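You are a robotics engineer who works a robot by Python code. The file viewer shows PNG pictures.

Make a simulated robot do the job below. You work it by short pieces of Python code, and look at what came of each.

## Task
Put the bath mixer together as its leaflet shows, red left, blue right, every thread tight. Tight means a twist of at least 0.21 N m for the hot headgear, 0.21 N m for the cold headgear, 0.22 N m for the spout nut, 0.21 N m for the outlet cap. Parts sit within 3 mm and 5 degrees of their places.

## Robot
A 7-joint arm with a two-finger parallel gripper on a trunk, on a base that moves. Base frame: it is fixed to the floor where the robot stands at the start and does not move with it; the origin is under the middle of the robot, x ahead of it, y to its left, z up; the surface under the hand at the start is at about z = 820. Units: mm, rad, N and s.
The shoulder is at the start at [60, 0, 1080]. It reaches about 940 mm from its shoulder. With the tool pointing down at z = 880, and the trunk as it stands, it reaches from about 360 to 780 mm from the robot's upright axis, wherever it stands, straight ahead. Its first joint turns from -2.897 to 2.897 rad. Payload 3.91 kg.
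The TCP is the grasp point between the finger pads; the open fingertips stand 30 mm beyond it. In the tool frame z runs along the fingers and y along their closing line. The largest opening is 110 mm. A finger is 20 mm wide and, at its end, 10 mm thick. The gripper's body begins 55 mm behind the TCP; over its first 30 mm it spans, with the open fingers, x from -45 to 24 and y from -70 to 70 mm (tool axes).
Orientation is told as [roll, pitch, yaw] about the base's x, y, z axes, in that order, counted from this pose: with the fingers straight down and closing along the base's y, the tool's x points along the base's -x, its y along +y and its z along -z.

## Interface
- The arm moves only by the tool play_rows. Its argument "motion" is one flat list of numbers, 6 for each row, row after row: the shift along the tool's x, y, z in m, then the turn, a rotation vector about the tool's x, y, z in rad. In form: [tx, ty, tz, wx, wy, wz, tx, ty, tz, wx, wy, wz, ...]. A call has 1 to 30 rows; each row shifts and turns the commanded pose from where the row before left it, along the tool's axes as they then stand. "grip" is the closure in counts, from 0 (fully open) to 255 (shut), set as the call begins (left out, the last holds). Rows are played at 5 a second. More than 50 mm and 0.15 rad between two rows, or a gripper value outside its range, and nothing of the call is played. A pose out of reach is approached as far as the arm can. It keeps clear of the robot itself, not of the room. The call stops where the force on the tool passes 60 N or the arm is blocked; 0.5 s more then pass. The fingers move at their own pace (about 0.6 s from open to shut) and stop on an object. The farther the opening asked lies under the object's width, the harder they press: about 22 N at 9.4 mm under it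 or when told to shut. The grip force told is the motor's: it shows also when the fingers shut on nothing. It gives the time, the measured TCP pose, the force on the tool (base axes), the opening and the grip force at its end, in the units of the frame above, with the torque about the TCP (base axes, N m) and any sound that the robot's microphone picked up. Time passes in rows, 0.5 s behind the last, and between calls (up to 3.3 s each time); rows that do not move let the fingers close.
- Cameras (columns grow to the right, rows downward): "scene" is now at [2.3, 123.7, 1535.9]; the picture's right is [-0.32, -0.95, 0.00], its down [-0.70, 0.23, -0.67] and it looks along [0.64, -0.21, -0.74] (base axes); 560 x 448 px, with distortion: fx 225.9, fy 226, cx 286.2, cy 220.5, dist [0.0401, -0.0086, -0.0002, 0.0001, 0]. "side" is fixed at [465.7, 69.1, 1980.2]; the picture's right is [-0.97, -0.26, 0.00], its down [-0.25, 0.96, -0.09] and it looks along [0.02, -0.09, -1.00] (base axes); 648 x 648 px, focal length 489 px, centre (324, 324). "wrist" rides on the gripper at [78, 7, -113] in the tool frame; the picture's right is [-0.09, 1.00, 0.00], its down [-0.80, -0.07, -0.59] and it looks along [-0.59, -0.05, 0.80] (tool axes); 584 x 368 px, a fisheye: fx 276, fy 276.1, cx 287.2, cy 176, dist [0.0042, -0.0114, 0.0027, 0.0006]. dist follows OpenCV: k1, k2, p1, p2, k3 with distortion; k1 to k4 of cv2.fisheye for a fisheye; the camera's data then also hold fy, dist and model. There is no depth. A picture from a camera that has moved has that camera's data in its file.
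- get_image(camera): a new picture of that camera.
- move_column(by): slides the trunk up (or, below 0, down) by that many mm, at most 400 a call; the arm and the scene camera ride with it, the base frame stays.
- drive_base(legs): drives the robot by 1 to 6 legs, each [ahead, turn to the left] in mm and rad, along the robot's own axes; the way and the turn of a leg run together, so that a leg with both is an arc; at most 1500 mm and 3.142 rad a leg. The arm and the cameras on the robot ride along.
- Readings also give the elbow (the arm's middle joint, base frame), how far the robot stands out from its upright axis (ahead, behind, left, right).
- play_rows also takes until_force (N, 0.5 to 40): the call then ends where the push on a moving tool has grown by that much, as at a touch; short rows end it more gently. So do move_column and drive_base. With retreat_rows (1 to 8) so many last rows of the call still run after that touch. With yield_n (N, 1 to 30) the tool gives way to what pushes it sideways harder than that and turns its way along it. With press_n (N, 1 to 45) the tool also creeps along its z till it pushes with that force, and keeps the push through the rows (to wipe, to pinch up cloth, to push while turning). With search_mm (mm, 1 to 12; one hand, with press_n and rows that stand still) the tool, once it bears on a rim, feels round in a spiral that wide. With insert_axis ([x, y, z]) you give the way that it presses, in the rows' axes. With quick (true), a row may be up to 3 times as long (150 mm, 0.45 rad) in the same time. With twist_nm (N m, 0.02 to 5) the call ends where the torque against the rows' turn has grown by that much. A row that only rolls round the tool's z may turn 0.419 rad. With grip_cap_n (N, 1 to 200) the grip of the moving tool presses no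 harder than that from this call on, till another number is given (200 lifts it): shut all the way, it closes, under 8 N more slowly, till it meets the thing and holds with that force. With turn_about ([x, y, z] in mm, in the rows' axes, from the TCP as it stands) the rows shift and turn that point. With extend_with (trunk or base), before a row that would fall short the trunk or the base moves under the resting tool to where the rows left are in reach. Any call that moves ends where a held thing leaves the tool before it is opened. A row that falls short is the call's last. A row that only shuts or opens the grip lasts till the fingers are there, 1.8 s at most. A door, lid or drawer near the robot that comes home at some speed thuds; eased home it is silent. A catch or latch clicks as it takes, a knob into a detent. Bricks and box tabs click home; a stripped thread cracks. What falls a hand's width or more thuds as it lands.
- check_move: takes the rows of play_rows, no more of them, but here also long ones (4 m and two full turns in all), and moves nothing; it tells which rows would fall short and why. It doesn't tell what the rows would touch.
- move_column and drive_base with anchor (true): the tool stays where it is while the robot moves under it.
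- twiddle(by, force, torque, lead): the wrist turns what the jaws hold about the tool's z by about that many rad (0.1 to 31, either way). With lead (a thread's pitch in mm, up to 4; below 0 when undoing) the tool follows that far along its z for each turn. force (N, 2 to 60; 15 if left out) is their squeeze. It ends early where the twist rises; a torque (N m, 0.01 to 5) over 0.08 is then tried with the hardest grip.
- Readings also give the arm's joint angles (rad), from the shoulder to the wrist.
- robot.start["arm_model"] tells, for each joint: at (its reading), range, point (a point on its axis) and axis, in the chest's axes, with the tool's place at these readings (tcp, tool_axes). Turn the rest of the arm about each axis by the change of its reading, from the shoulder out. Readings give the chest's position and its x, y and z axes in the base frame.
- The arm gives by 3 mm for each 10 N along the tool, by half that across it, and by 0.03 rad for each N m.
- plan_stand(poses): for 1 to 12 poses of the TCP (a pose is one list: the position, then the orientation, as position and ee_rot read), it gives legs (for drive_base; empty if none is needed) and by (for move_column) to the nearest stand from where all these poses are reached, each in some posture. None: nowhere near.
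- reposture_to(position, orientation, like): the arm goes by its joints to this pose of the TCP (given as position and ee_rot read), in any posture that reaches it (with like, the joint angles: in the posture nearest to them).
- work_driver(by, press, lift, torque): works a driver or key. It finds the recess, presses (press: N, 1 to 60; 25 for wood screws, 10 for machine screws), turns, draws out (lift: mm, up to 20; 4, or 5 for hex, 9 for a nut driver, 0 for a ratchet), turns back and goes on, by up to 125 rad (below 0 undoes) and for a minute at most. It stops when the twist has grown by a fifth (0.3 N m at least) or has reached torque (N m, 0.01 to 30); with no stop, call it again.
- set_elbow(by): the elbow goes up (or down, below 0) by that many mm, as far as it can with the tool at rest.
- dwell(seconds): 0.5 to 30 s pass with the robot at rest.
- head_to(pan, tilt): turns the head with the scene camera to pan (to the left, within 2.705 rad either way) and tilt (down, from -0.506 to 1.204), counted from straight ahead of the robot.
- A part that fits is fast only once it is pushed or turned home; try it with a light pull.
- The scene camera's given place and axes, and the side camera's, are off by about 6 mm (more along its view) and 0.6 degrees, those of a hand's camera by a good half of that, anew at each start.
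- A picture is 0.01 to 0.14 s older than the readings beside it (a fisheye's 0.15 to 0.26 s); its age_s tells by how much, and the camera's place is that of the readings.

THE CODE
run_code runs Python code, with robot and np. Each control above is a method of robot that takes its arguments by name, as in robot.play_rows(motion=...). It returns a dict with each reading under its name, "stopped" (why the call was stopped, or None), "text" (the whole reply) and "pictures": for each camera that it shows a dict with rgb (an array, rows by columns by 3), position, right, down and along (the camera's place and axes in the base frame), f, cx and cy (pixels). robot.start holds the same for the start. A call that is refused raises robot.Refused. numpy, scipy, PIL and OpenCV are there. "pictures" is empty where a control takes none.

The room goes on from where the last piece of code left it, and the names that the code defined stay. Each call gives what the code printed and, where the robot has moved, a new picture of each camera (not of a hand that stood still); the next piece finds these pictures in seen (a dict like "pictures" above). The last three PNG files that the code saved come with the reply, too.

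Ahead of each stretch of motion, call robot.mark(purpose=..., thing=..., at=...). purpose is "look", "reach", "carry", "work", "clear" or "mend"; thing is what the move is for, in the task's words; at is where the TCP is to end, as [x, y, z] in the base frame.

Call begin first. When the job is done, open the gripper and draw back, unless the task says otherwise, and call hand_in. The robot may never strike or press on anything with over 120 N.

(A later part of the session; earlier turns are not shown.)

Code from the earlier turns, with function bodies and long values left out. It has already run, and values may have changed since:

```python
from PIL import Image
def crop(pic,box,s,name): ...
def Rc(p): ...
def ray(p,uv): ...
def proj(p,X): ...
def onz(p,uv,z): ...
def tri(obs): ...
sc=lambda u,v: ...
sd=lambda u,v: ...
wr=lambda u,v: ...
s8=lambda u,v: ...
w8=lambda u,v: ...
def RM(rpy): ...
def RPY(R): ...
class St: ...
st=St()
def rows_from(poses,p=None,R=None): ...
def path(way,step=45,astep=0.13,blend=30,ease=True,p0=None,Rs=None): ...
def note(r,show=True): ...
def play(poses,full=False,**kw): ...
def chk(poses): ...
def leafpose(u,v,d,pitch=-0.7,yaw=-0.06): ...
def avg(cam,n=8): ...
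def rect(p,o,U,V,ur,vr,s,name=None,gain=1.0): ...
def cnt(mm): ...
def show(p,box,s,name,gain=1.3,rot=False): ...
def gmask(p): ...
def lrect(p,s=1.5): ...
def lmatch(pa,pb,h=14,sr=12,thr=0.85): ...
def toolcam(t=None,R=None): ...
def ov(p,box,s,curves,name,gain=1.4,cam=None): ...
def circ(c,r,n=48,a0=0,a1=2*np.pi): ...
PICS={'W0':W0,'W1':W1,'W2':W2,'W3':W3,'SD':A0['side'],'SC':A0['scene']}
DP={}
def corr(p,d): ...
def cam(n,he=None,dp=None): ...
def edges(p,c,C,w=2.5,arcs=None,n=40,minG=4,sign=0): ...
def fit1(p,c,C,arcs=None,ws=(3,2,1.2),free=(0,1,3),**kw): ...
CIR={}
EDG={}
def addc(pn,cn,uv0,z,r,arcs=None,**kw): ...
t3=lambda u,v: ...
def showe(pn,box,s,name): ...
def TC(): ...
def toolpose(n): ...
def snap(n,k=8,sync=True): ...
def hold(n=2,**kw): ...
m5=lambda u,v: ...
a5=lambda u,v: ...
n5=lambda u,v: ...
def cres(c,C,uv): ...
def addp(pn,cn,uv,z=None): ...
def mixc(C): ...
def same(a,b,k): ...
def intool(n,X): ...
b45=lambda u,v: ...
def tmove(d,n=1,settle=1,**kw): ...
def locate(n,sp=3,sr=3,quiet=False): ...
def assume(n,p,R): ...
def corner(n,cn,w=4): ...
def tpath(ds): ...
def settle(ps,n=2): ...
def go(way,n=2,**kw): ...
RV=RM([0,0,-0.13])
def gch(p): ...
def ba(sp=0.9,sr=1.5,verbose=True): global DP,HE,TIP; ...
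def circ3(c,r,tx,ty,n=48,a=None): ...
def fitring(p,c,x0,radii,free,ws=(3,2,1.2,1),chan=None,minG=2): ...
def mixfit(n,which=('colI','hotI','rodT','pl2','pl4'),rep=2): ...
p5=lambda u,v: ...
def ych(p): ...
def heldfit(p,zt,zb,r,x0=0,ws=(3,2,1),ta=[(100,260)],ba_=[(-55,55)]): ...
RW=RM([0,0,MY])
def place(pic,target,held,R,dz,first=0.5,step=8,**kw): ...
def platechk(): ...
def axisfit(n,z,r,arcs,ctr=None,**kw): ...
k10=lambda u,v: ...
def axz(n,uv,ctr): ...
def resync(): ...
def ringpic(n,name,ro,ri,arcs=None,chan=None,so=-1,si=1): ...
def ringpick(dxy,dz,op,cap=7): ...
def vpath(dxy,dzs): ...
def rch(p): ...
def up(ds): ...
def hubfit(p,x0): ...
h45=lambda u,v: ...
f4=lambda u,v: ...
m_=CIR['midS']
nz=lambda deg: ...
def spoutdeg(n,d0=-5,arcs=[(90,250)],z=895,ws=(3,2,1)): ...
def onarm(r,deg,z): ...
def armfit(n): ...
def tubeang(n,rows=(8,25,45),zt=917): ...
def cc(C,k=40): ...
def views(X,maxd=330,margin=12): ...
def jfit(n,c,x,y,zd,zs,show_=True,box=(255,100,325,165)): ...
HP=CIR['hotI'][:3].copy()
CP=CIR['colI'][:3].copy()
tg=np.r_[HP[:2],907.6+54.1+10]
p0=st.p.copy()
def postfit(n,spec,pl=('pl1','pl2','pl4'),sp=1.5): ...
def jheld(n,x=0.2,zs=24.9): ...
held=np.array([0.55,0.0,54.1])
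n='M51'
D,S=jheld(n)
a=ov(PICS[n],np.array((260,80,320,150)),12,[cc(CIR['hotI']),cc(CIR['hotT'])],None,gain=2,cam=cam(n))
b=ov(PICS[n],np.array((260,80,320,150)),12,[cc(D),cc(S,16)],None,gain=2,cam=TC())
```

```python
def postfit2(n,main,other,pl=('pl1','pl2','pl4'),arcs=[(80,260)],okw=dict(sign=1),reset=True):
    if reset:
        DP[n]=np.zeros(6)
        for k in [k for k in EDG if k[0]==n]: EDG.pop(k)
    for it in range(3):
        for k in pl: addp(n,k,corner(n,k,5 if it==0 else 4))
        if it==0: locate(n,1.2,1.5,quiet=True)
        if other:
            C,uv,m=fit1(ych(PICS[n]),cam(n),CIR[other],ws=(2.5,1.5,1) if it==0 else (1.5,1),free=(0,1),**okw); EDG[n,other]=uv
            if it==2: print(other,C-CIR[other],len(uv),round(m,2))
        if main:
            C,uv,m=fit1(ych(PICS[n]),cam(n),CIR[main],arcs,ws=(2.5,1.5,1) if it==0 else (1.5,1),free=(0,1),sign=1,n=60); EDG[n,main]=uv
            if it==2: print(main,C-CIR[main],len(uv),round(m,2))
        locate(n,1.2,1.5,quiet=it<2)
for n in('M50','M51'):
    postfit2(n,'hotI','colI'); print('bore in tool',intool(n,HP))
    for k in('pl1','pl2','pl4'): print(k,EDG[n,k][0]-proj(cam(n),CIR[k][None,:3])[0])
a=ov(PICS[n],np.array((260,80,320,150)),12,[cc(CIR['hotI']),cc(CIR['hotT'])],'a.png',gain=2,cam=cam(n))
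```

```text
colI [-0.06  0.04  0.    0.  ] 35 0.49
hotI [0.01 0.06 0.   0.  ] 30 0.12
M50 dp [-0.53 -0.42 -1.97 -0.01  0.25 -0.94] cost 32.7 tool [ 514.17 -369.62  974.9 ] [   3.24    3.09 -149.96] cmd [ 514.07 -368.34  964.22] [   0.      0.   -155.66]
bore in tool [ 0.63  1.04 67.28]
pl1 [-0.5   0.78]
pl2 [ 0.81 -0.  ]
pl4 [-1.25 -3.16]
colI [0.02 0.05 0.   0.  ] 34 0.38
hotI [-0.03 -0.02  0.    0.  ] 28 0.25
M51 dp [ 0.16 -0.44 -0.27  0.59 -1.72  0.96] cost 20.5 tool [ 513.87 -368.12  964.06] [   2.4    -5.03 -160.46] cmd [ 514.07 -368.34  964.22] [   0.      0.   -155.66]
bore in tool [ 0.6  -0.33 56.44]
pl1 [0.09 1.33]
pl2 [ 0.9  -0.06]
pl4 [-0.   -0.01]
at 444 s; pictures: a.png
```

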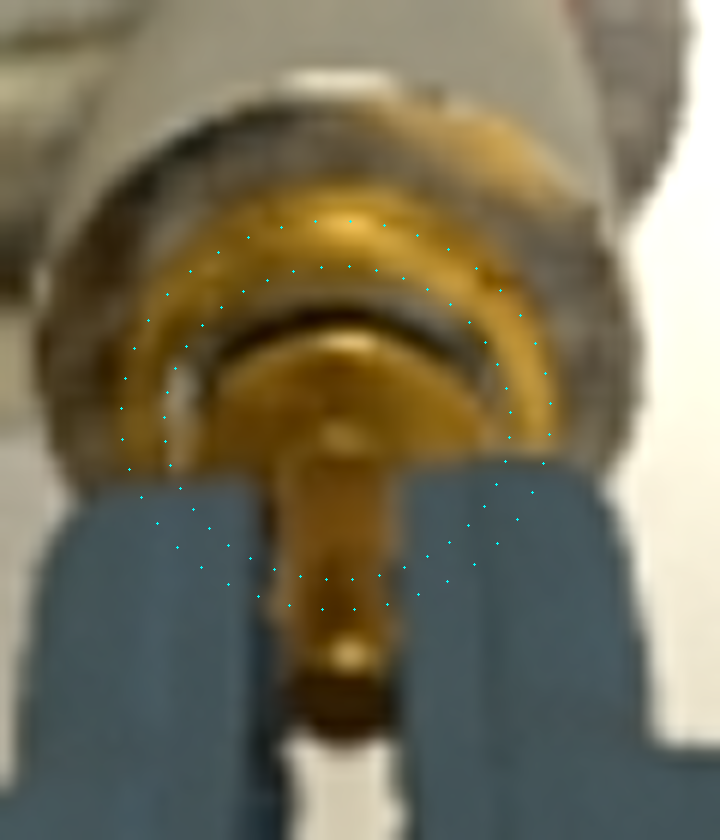

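```python
r=play(vpath((0,-0.15),[1.5,2,2.5,3,3,3,3,2.5,2,1.5,1.5,1.2,1.2,1.2]),until_force=2.5,full=True)
n='M52'; snap(n,sync=False)
show(PICS[n],(230,70,350,180),8,'a.png',2);
```

```text
time: 445.8
position: [514.2, -367.3, 946.8]
ee_rot: [0.002, -0.005, -0.161]
ft_force: [0.8, 0.6, 0.3]
torque: [0.0, -0.02, 0.03]
opening: 5.2
finger_force: 10.5
joint angles: [0.731, 0.625, -0.042, 1.712, 0.04, 0.801, -0.634]
elbow: [315.8, -169.9, 1367.6]
joints allow a turn about the tool's z of: [4.363, -3.142]
trunk travel left (down, up): [-525.0, 85.0]
robot x, y, heading: [67.4, 1.2, -0.006]
stands out: [504.0, 250.0, 258.0, 426.0]
chest position: [69.5, 0.2, 1080.0]
chest axes: [[1.0, -0.0019, 0.0], [0.0019, 1.0, 0.0001], [0.0, -0.0001, 1.0]]
head pan, tilt: [-0.323, 0.833]
stopped in row 9: the force on the tool changed by as much as was asked; the commanded pose now lies on the row's line, as far along as the tool got
M52 tool by camera [ 514.84 -367.91  946.37] [   3.28   -5.81 -160.26] | commanded [ 514.2 -367.3  946.8] [   2.   -5. -161.]
at 446 s; pictures: scene, wrist, side, a.png
```

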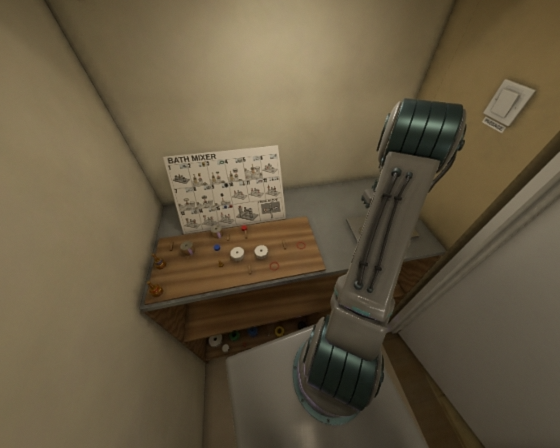

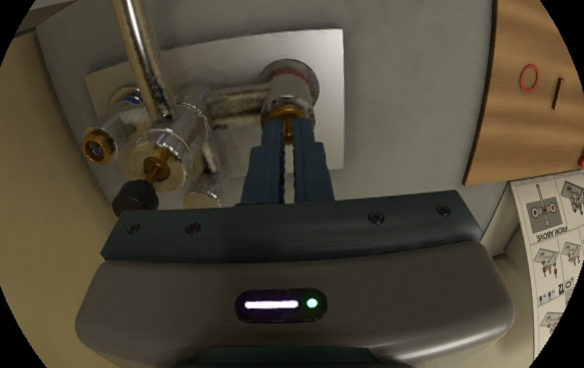

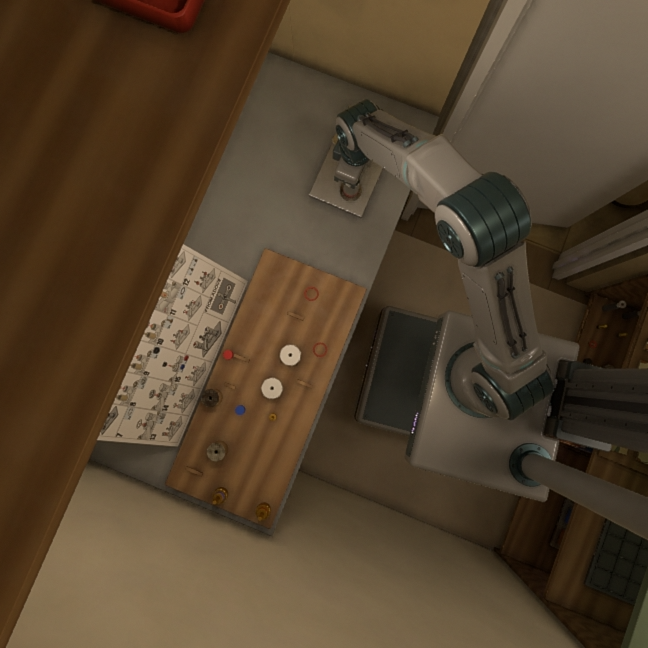

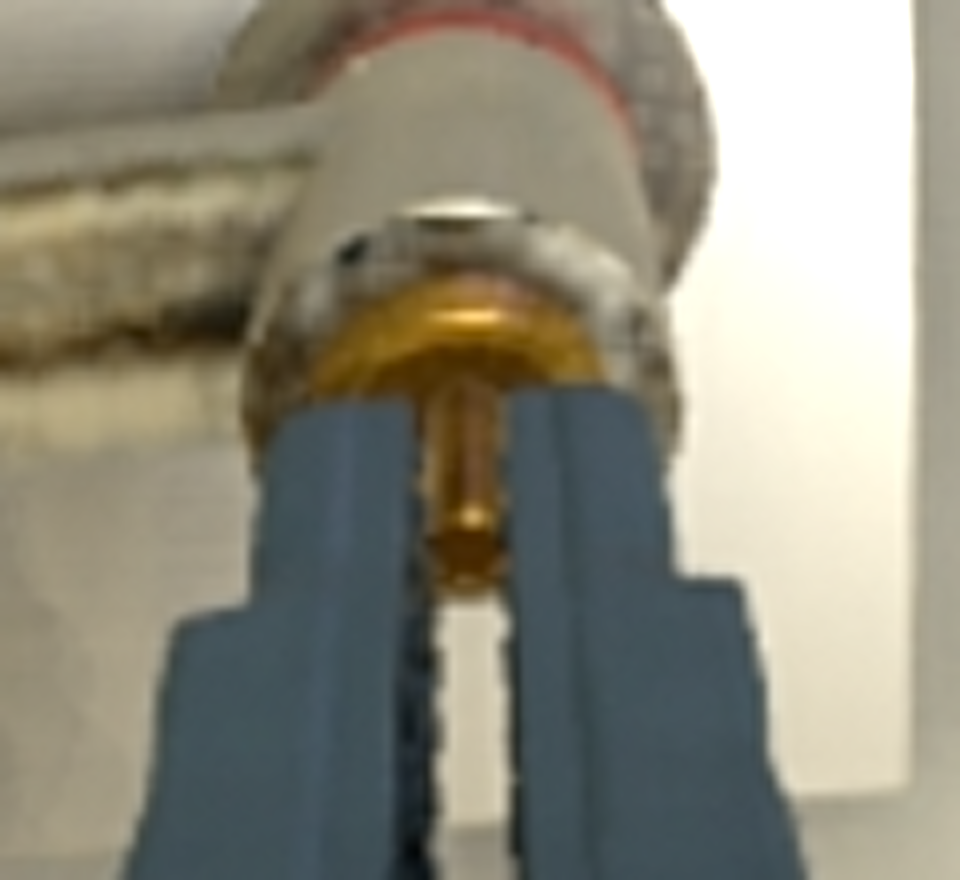

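```python
r=play(vpath((0,0),[0.8]*6),until_force=4,full=False)
n='M53'; snap(n,sync=False)
D,S=jheld(n)
postfit2(n,None,'colI',pl=('pl1','pl2','pl4')); print('bore in tool',intool(n,HP))
show(PICS[n],(230,70,350,180),8,'a.png',2);
```

```text
t 447.0 pos [514.2, -367.3, 946.8] rot [0.002, -0.005, -0.161] F [-0.3, -0.6, 0.9] T [-0.01, -0.03, 0.0] open 5.2 ff 10.7 stop stopped in row 4: the force on the tool changed by as much as was asked; the commanded pose now lies on the row's line, as far along as the tool got | log 0
  >> ["joints allow a turn about the tool's z of: [4.363, -3.142]", "stopped in row 4: the force on the tool changed by as much as was asked; the commanded pose now lies on the row's line, as far along as the tool got"]
M53 tool by camera [ 514.84 -367.88  946.36] [   3.45   -5.76 -160.2 ] | commanded [ 514.2 -367.3  946.8] [   2.   -5. -161.]
disc [ 0.27 -0.33 49.    8.6 ] 11 0.26
stem [-0.53  0.   24.9   2.95] 7 0.37
colI [0. 0. 0. 0.] 36 0.37
M53 dp [ 0.2  -0.74 -1.48 -0.4  -0.03 -1.95] cost 31.0 tool [ 513.5  -367.36  947.13] [   2.22   -6.05 -158.65] cmd [ 514.2 -367.3  946.8] [   2.   -5. -161.]
bore in tool [ 0.06 -0.97 39.51]
at 447 s; pictures: scene, wrist, side, a.png
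```

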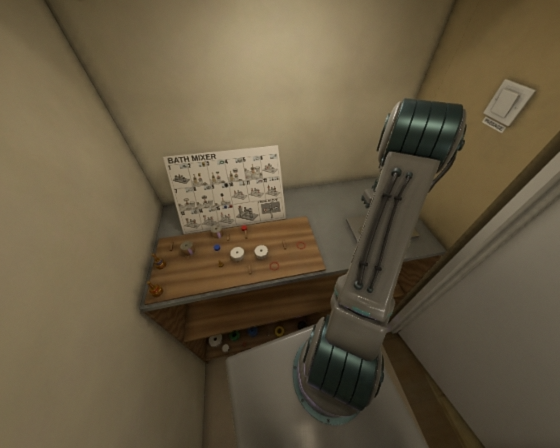

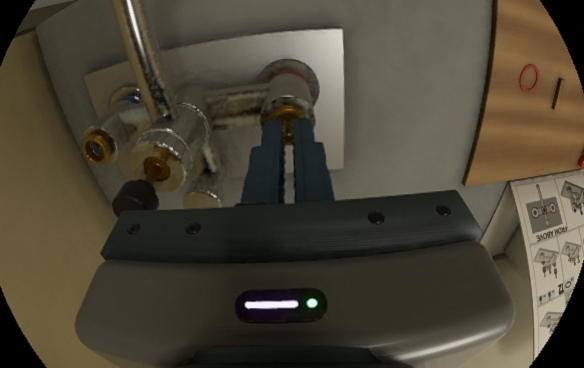

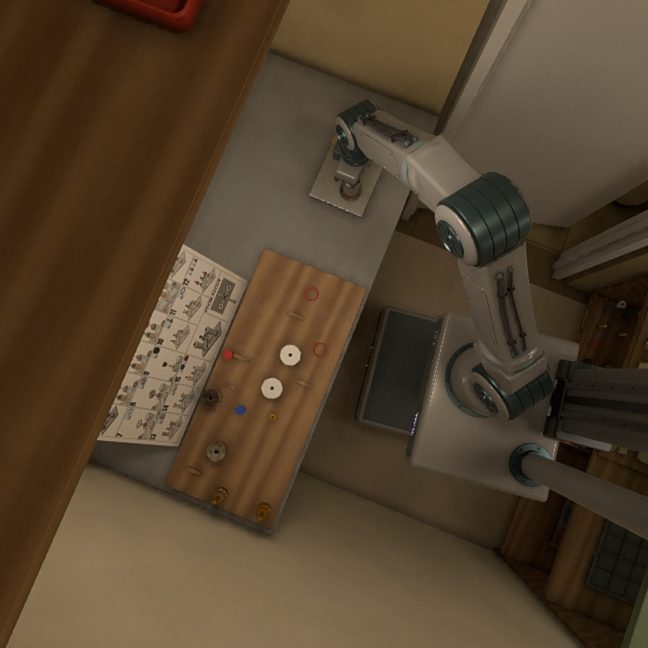

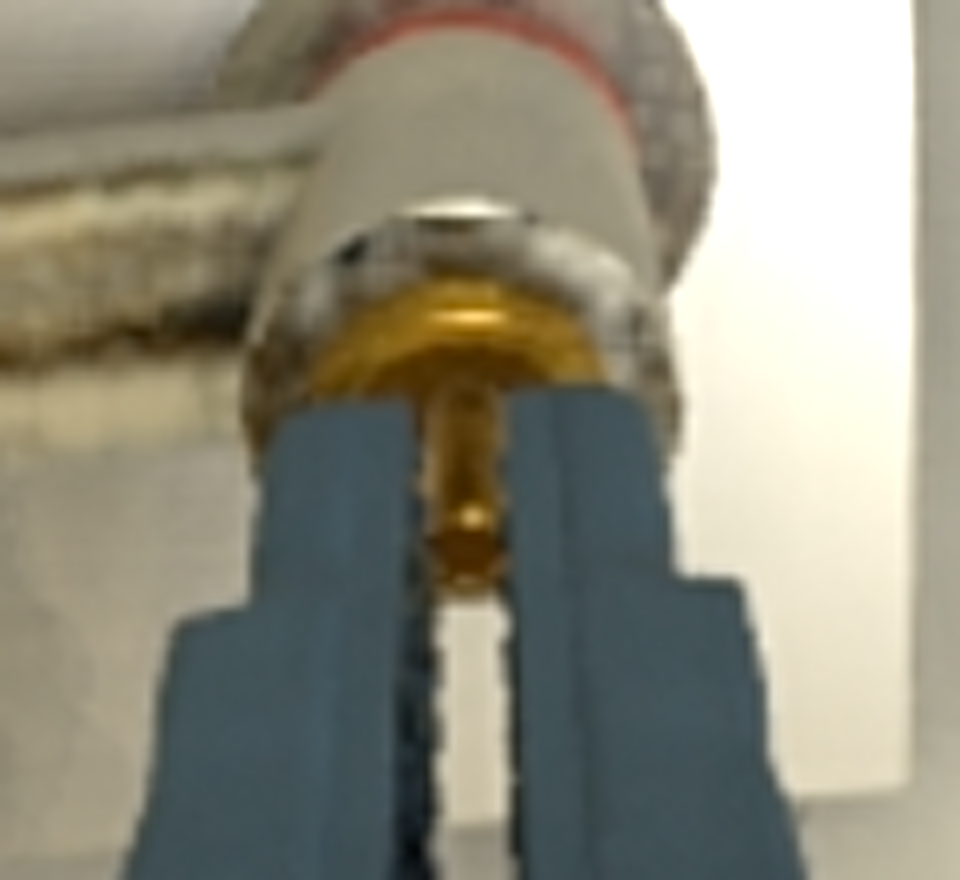

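```python
st.p,st.R=toolpose('M53')
robot.mark(purpose='clear',thing='first brass jumper',at=[514,-368,975])
p0=st.p.copy()
r=play([(p0,st.R.copy()),(p0+[0,0,2],st.R.copy())],grip=cnt(18),grip_cap_n=200)
J=CIR['j2P']
robot.mark(purpose='reach',thing='second brass jumper',at=list(np.r_[J[:2],881.]))
r=go([(p0+[0,0,30],None),(np.r_[535,-100,975],RV),(np.r_[J[:2]+[-2,-25],925],RV),(np.r_[J[:2],900],RV)],n=3,step=46,blend=15)
n='P14'; snap(n,sync=False)
D,S=jfit(n,cam(n),J[0],J[1],834.9,859,box=(255,85,325,150))
```

```text
t 447.8 pos [513.6, -366.9, 948.0] rot [-0.003, -0.006, -0.159] F [0.1, 0.4, -0.6] T [-0.02, 0.0, 0.03] open 18.2 ff 0.1 stop None | log 0
  >> ["joints allow a turn about the tool's z of: [4.363, -3.142]"]
t 451.5 pos [555.6, 202.9, 895.4] rot [-0.005, 0.0, -0.137] F [0.1, 0.4, 0.8] T [0.0, 0.01, 0.03] open 18.2 ff 0.1 stop None | log 0
  >> ['mean force: [-0.11, 0.59, -0.14]', "joints allow a turn about the tool's z of: [3.316, -4.538]"]
P14 tool by camera [555.33 202.1  896.3 ] [  -6.49    1.01 -133.68] | commanded [554.52 202.05 900.  ] [   0.    0. -130.]
disc [554.81 203.18 834.9    8.6 ] 32 0.3
stem [554.82 203.32 859.     2.95] 37 0.11
at 452 s; pictures: scene, wrist, side, a.png
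```

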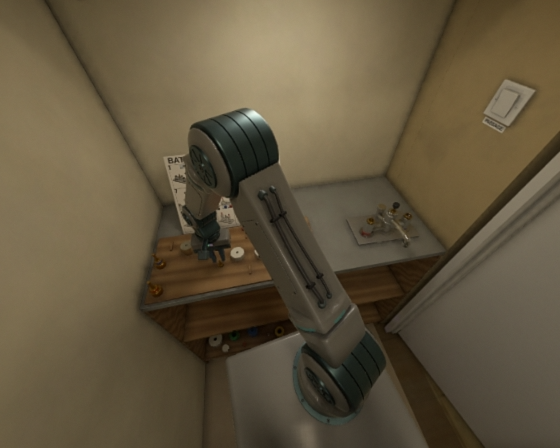

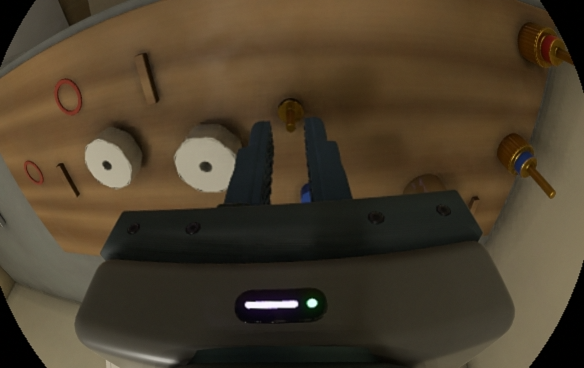

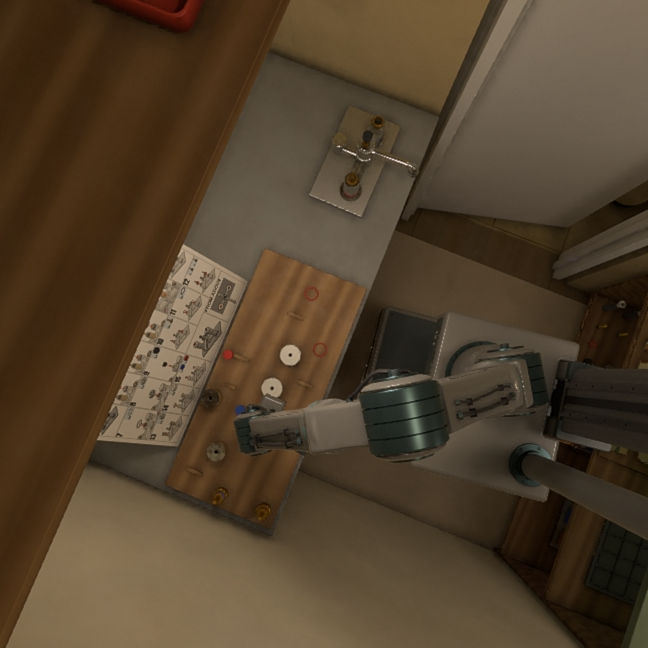

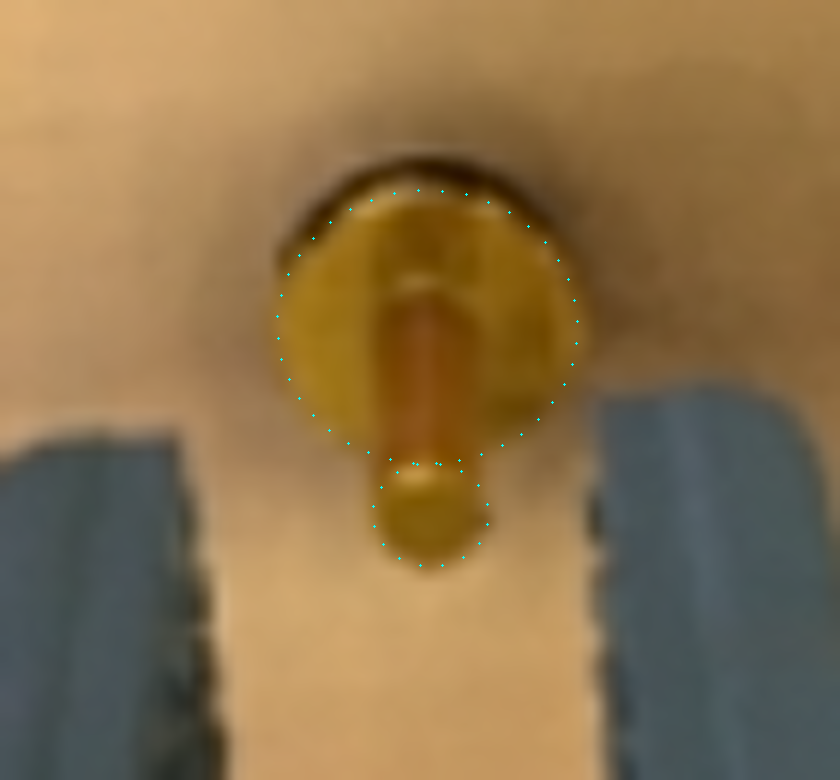

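```python
st.p,st.R=toolpose('P14')
q=np.r_[554.8,203.25,880.0]
r=play([(st.p+(q-st.p)*np.array([0.8,0.8,0.45]),RV),(q,RV)],grip=cnt(14))
r=hold(4,grip=255,grip_cap_n=7.5)
snap('G10',sync=False)
D,S=jheld('G10',0,21.0)
ov(PICS['G10'],np.array((255,100,325,165)),12,[cc(D),cc(S,16)],'a.png',gain=2.2,cam=TC());
```

```text
t 452.4 pos [554.5, 200.3, 880.9] rot [0.001, 0.0, -0.126] F [-0.5, 0.0, 0.6] T [-0.01, 0.0, 0.0] open 14.1 ff 0.0 stop None | log 0
  >> ["joints allow a turn about the tool's z of: [3.316, -4.538]"]
t 453.7 pos [553.9, 202.3, 879.6] rot [0.001, 0.0, -0.126] F [-0.6, -0.4, 0.7] T [-0.02, -0.01, -0.01] open 5.3 ff 7.3 stop None | log 0
  >> ['mean force: [-0.14, -0.07, -0.04]', "joints allow a turn about the tool's z of: [3.316, -4.538]"]
G10 tool by camera [555.24 201.27 881.09] [  -0.85   -0.75 -126.36] | commanded [554.8  203.25 880.  ] [   0.    0. -130.]
disc [ 0.57 -0.17 45.1   8.6 ] 23 0.23
stem [ 0.27  0.   21.    2.95] 16 0.13
at 454 s; pictures: scene, wrist, side, a.png
```

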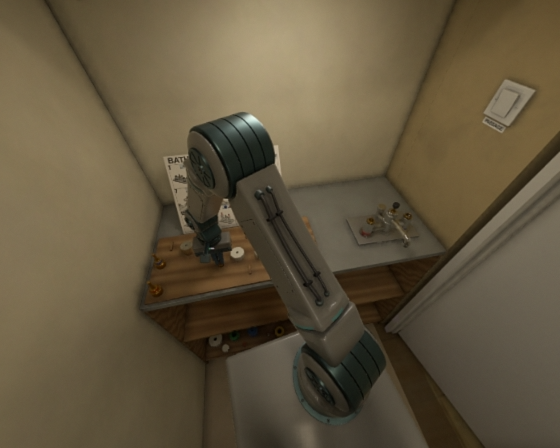

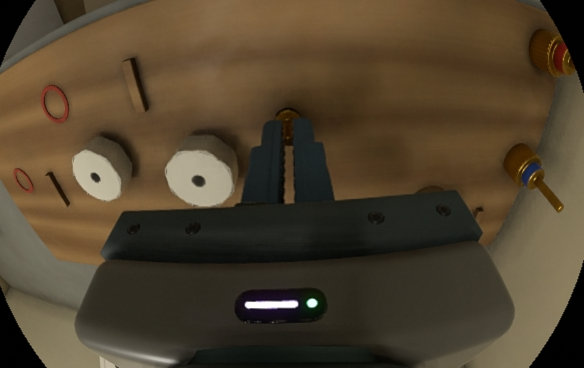

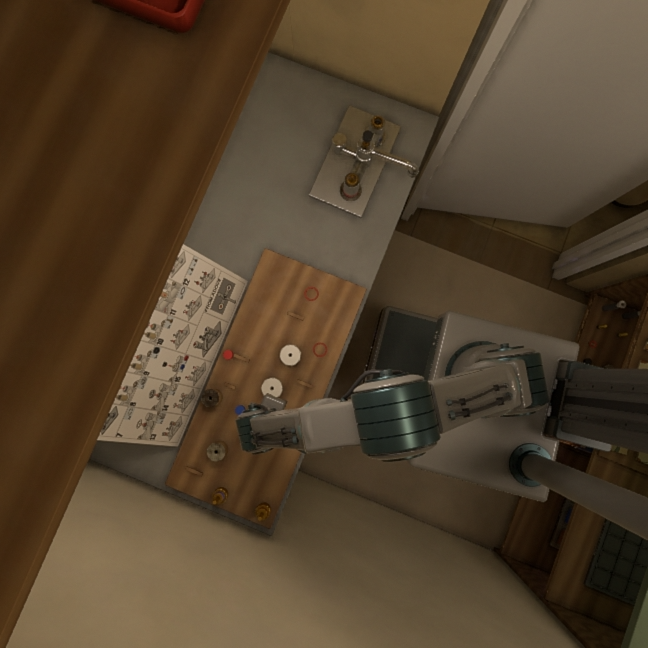

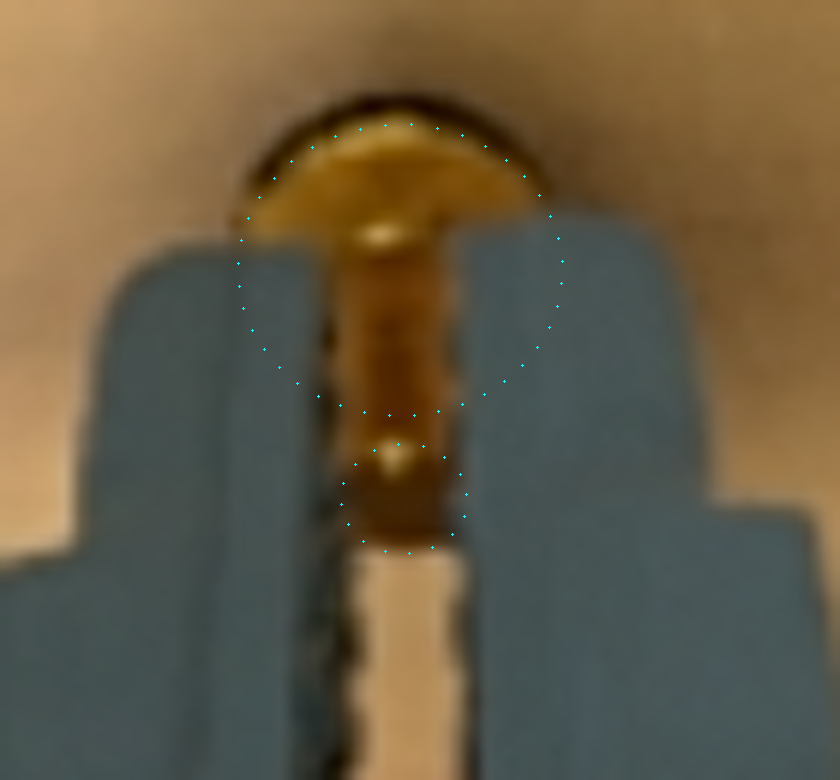

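```python
tg=np.r_[CP[:2],907.6+50.3+10]
robot.mark(purpose='carry',thing='second brass jumper into the cold post',at=list(np.r_[CP[:2],942.7]))
p0=st.p.copy()
w=[(p0+[0,0,45],None),(np.r_[490,-200,1000],None),(np.r_[458,-435,1018],RW),(np.r_[CP[:2]+[-4,2],1000],RW),(tg,RW)]
print(len(path(w,step=42,blend=22)))
r=go(w,n=3,step=42,blend=22,grip=255,grip_cap_n=12)
n='M54'; snap(n,sync=False)
for k in('pl1','pl2','pl3','pl4'): print(k,proj(cam(n),CIR[k][None,:3]))
show(PICS[n],(200,0,500,200),4,'a.png',1.5);
```

```text
21
t 458.6 pos [491.9, -516.5, 967.0] rot [0.002, 0.003, -0.152] F [-0.2, 0.4, -0.5] T [-0.04, 0.0, -0.01] open 5.3 ff 10.7 stop None | log 0
  >> ['mean force: [-0.22, 0.12, -0.34]', "joints allow a turn about the tool's z of: [4.363, -2.618]"]
M54 tool by camera [ 491.31 -517.1   967.63] [   2.27    4.74 -152.06] | commanded [ 490.11 -516.54  967.9 ] [   0.      0.   -155.66]
pl1 [[479.96  36.29]]
pl2 [[458.41 151.07]]
pl3 [[228.14  35.81]]
pl4 [[249.56 164.6 ]]
at 459 s; pictures: scene, wrist, side, a.png
```

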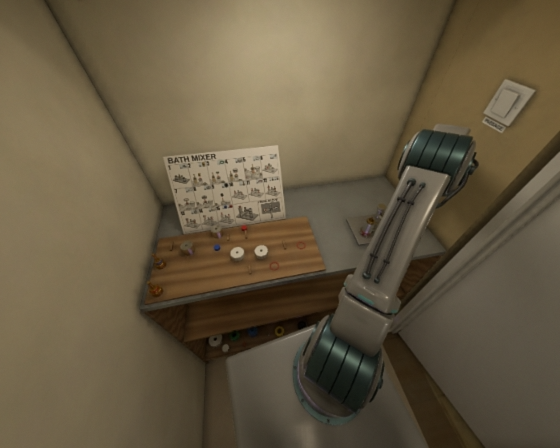

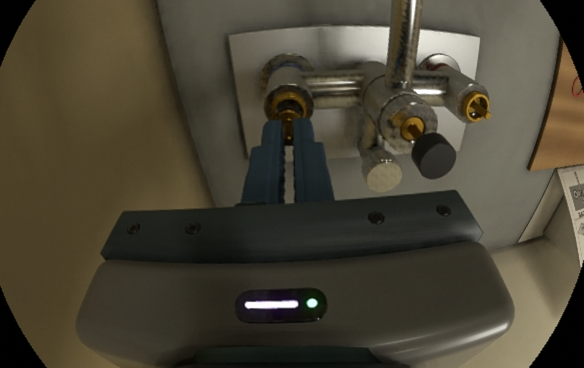

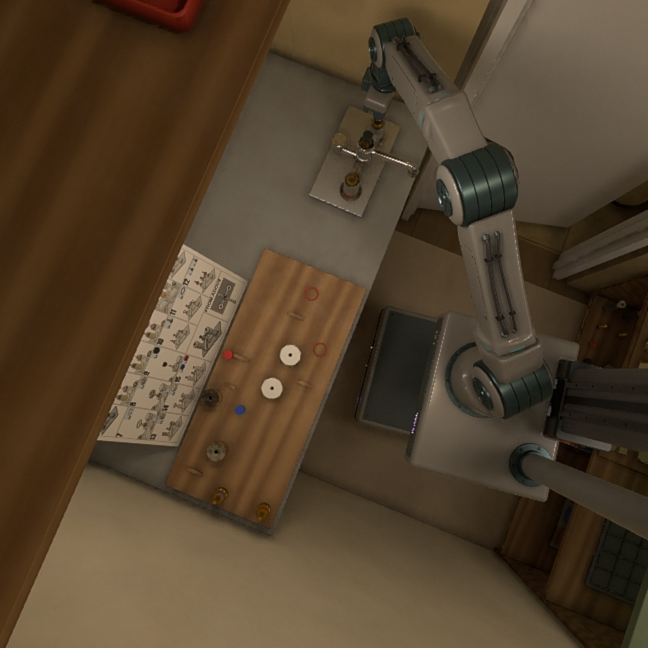

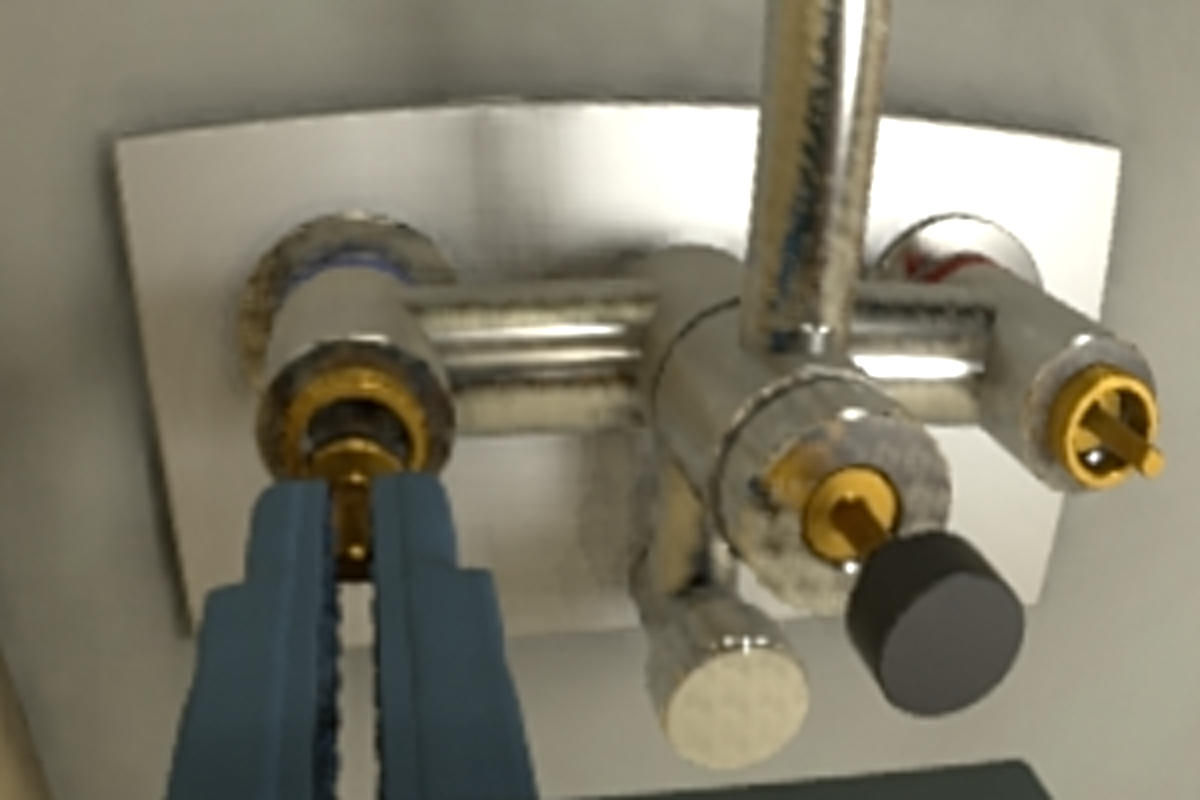

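```python
n='M54'
postfit2(n,'colI','hotI',pl=('pl1','pl3'),okw=dict(sign=1,arcs=[(130,300)])); print('bore in tool',intool(n,CP))
for k in('pl1','pl3'): print(k,EDG[n,k][0]-proj(cam(n),CIR[k][None,:3])[0])
D,S=jheld(n,0.3,21.0)
CIR['knobT']=np.r_[m_[:2],978.4,10.7]
for k in('M50','M51','M54'):
    C,uv,m=fit1(PICS[k],cam(k),CIR['knobT'],ws=(3,2,1),free=(0,1,3)); print(k,C,len(uv),round(m,2))
    if k=='M54': Ck=C
print('j1 top',onz(cam(n),np.array([200+1153/4-.5,460/4-.5]),921.6))
a=ov(PICS[n],np.array((260,80,320,150)),12,[cc(CIR['colI']),cc(CIR['colT'])],None,gain=2,cam=cam(n))
b=ov(PICS[n],np.array((260,80,320,150)),12,[cc(D),cc(S,16)],None,gain=2,cam=TC())
Image.fromarray(np.hstack([a,b])).save('a.png')
```

```text
hotI [0.04 0.16 0.   0.  ] 17 0.17
colI [-0.02 -0.01  0.    0.  ] 31 0.13
M54 dp [-0.19  0.3   0.49  0.12  1.17 -2.33] cost 11.1 tool [ 491.81 -517.26  967.41] [   1.85    4.9  -149.49] cmd [ 490.11 -516.54  967.9 ] [   0.      0.   -155.66]
bore in tool [ 1.49  0.34 59.8 ]
pl1 [-0.84  0.84]
pl3 [-0.06 -0.62]
disc [ 0.81 -0.1  45.1   8.6 ] 20 0.13
stem [ 0.23  0.   21.    2.95] 17 0.23
M50 [ 501.4  -441.74  978.4    10.87] 33 0.14
M51 [ 501.51 -441.58  978.4    10.88] 35 0.13
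M54 [ 501.18 -442.73  978.4    10.57] 33 0.26
j1 top [[ 512.38 -368.2   921.6 ]]
at 459 s; pictures: a.png
```

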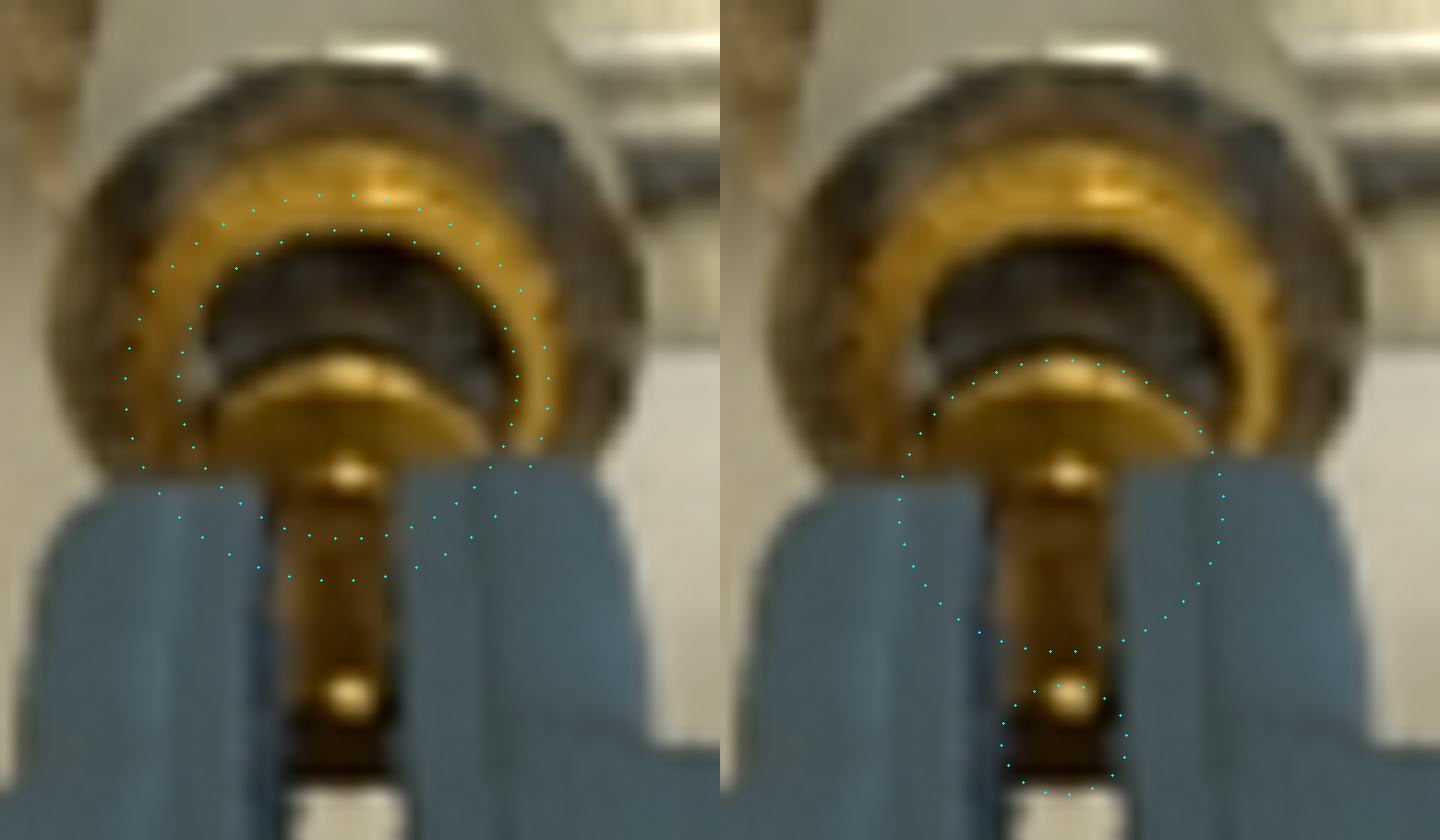

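```python
CIR['knobT']=np.array([501.8,-442.3,977.6,10.8])
held=np.array([0.55,-0.1,50.3])
r=place('M54',CP,held,RW,2.5)
n='M55'; snap(n,sync=False)
postfit2(n,'colI','hotI',pl=('pl1','pl3'),okw=dict(sign=1,arcs=[(130,300)]),arcs=[(90,250)]); print('bore in tool',intool(n,CP))
C,uv,m=fit1(PICS[n],cam(n),CIR['knobT'],ws=(3,2,1),free=(0,1)); print('knob',C-CIR['knobT'],len(uv),round(m,2))
D,S=jheld(n,0.3,21.0)
a=ov(PICS[n],np.array((260,80,320,150)),12,[cc(CIR['colI']),cc(CIR['colT'])],None,gain=2,cam=cam(n))
b=ov(PICS[n],np.array((260,80,320,150)),12,[cc(D),cc(S,16)],None,gain=2,cam=TC())
Image.fromarray(np.hstack([a,b])).save('a.png')
```

```text
t 459.5 pos [492.6, -516.4, 958.7] rot [0.002, -0.006, -0.158] F [0.1, 0.1, 0.4] T [0.02, -0.03, 0.02] open 5.3 ff 10.8 stop None | log 0
  >> ['mean force: [0.17, -0.29, -0.42]', "joints allow a turn about the tool's z of: [4.363, -2.618]"]
M55 tool by camera [ 491.65 -517.8   959.12] [   1.98   -5.14 -159.73] | commanded [ 490.67 -516.53  960.43] [   0.      0.   -155.66]
hotI [0.05 0.05 0.   0.  ] 19 0.14
colI [-0.04 -0.04  0.    0.  ] 26 0.23
M55 dp [ 0.5   0.31 -0.29  0.86  0.99 -3.29] cost 15.2 tool [ 491.78 -517.19  959.47] [   0.88   -4.18 -156.5 ] cmd [ 490.67 -516.53  960.43] [   0.      0.   -155.66]
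bore in tool [ 1.97  0.33 51.84]
knob [-0.01 -0.31  0.    0.  ] 27 0.2
disc [ 0.83 -0.23 45.1   8.6 ] 19 0.14
stem [ 0.23  0.   21.    2.95] 17 0.23
at 460 s; pictures: scene, wrist, side, a.png
```

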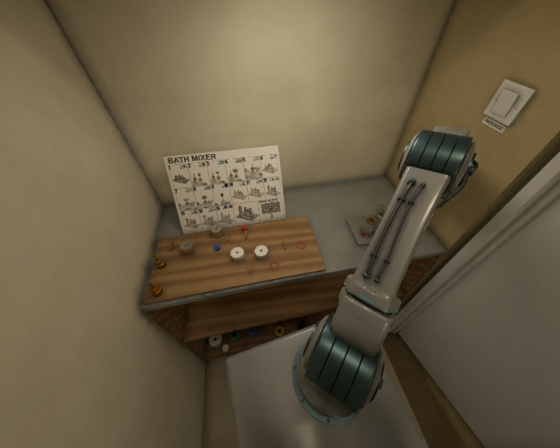

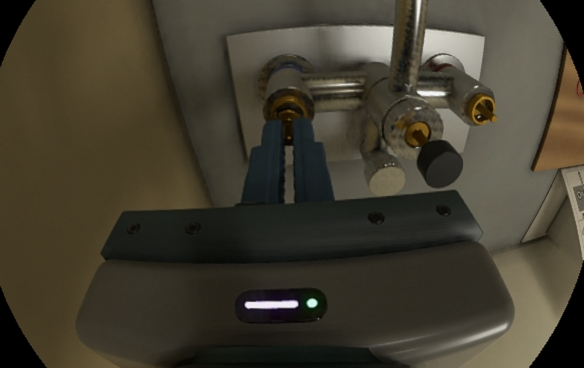

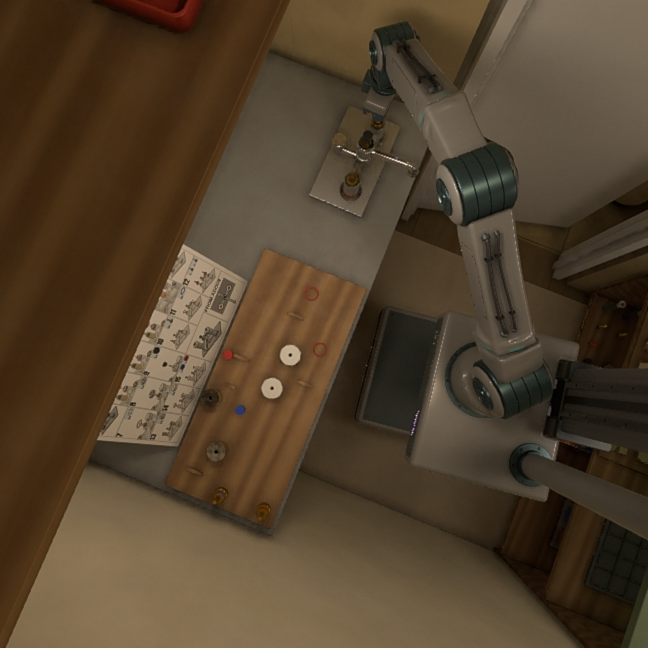

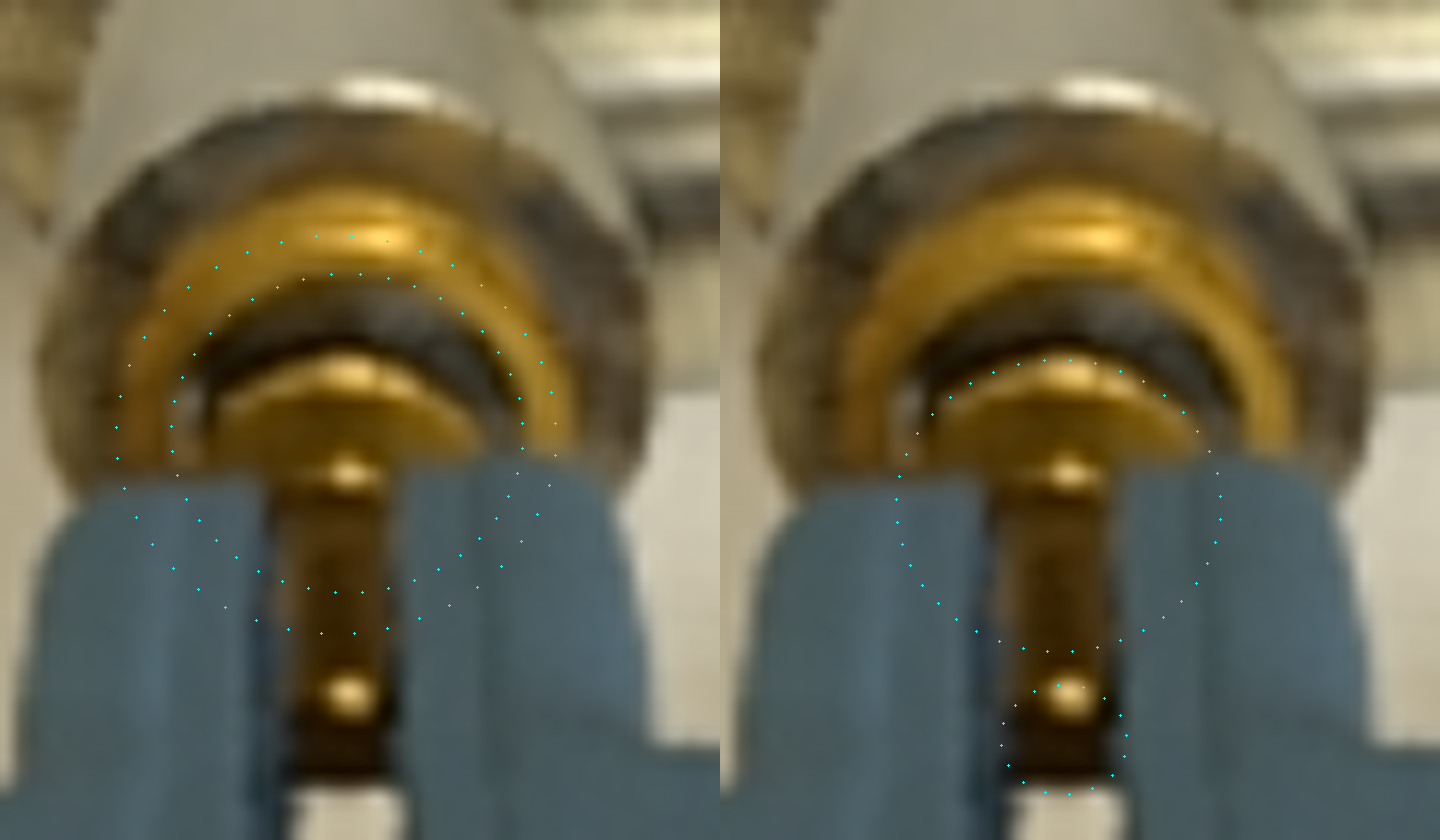

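```python
r=play(settle(tpath([[1.35,0.45,0]]),1))
n='M56'; snap(n,sync=False)
postfit2(n,'colI','hotI',pl=('pl1','pl3'),okw=dict(sign=1,arcs=[(130,300)]),arcs=[(90,250)]); print('bore in tool',intool(n,CP))
a=ov(PICS[n],np.array((260,80,320,150)),12,[cc(CIR['colI']),cc(CIR['colT'])],'a.png',gain=2,cam=cam(n))
```

```text
t 460.0 pos [490.6, -516.2, 959.3] rot [0.001, -0.006, -0.158] F [-0.5, 0.3, 0.8] T [0.0, -0.01, 0.02] open 5.3 ff 10.3 stop None | log 0
  >> ["joints allow a turn about the tool's z of: [4.363, -2.618]"]
M56 tool by camera [ 489.46 -516.22  959.94] [   0.94   -5.19 -158.52] | commanded [ 489.41 -515.88  960.43] [   0.      0.   -155.66]
hotI [0.01 0.05 0.   0.  ] 19 0.14
colI [-0.05 -0.02  0.    0.  ] 26 0.15
M56 dp [-0.37  1.67  1.67  0.47  0.34 -1.88] cost 15.2 tool [ 491.6  -517.11  959.56] [   0.13   -4.64 -156.81] cmd [ 489.41 -515.88  960.43] [   0.      0.   -155.66]
bore in tool [ 1.8   0.32 51.93]
at 460 s; pictures: scene, wrist, side, a.png
```

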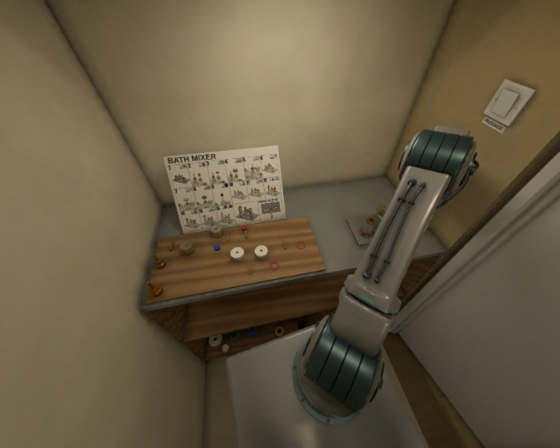

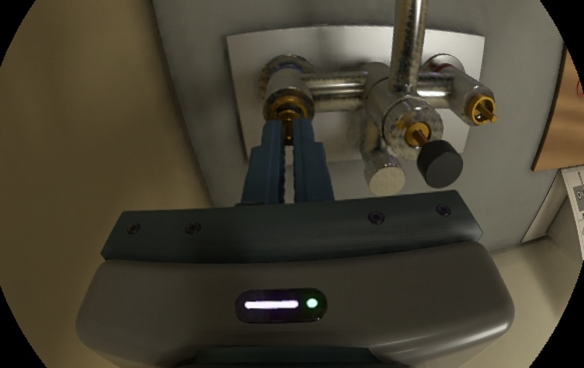

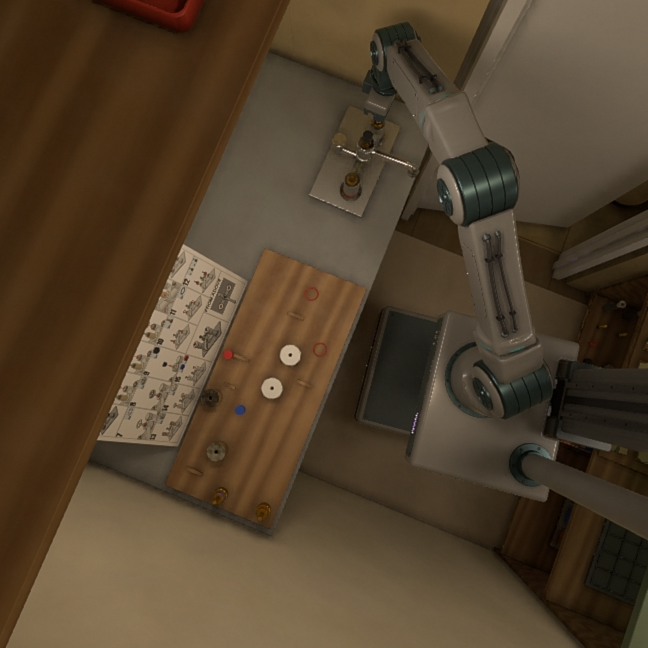

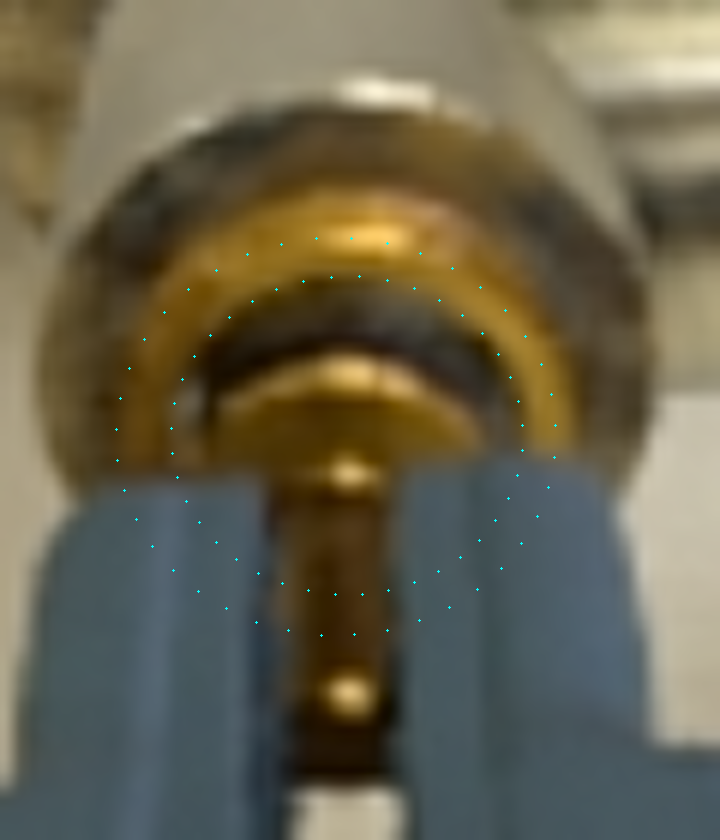

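```python
r=robot.dwell(seconds=0.5); note(r,True)
n='M56'; snap(n,sync=False)
postfit2(n,'colI','hotI',pl=('pl1','pl3'),okw=dict(sign=1,arcs=[(130,300)]),arcs=[(90,250)]); print('bore in tool',intool(n,CP))
a=ov(PICS[n],np.array((260,80,320,150)),12,[cc(CIR['colI']),cc(CIR['colT'])],'a.png',gain=2,cam=cam(n))
```

```text
t 460.5 pos [490.7, -516.1, 959.1] rot [0.001, -0.006, -0.158] F [1.1, -0.1, -0.6] T [0.0, -0.04, -0.03] open 5.3 ff 10.9 stop None | log 0
M56 tool by camera [ 491.63 -517.06  959.31] [   0.47   -4.03 -156.88] | commanded [ 489.41 -515.88  960.43] [   0.      0.   -155.66]
hotI [0.01 0.11 0.   0.  ] 18 0.12
colI [-0.04  0.02  0.    0.  ] 26 0.13
M56 dp [-0.59  0.51  0.37  0.52  0.88 -1.82] cost 10.1 tool [ 489.93 -516.78  959.65] [   0.94   -4.02 -156.6 ] cmd [ 489.41 -515.88  960.43] [   0.      0.   -155.66]
bore in tool [ 0.07  0.22 52.02]
at 461 s; pictures: scene, wrist, side, a.png
```

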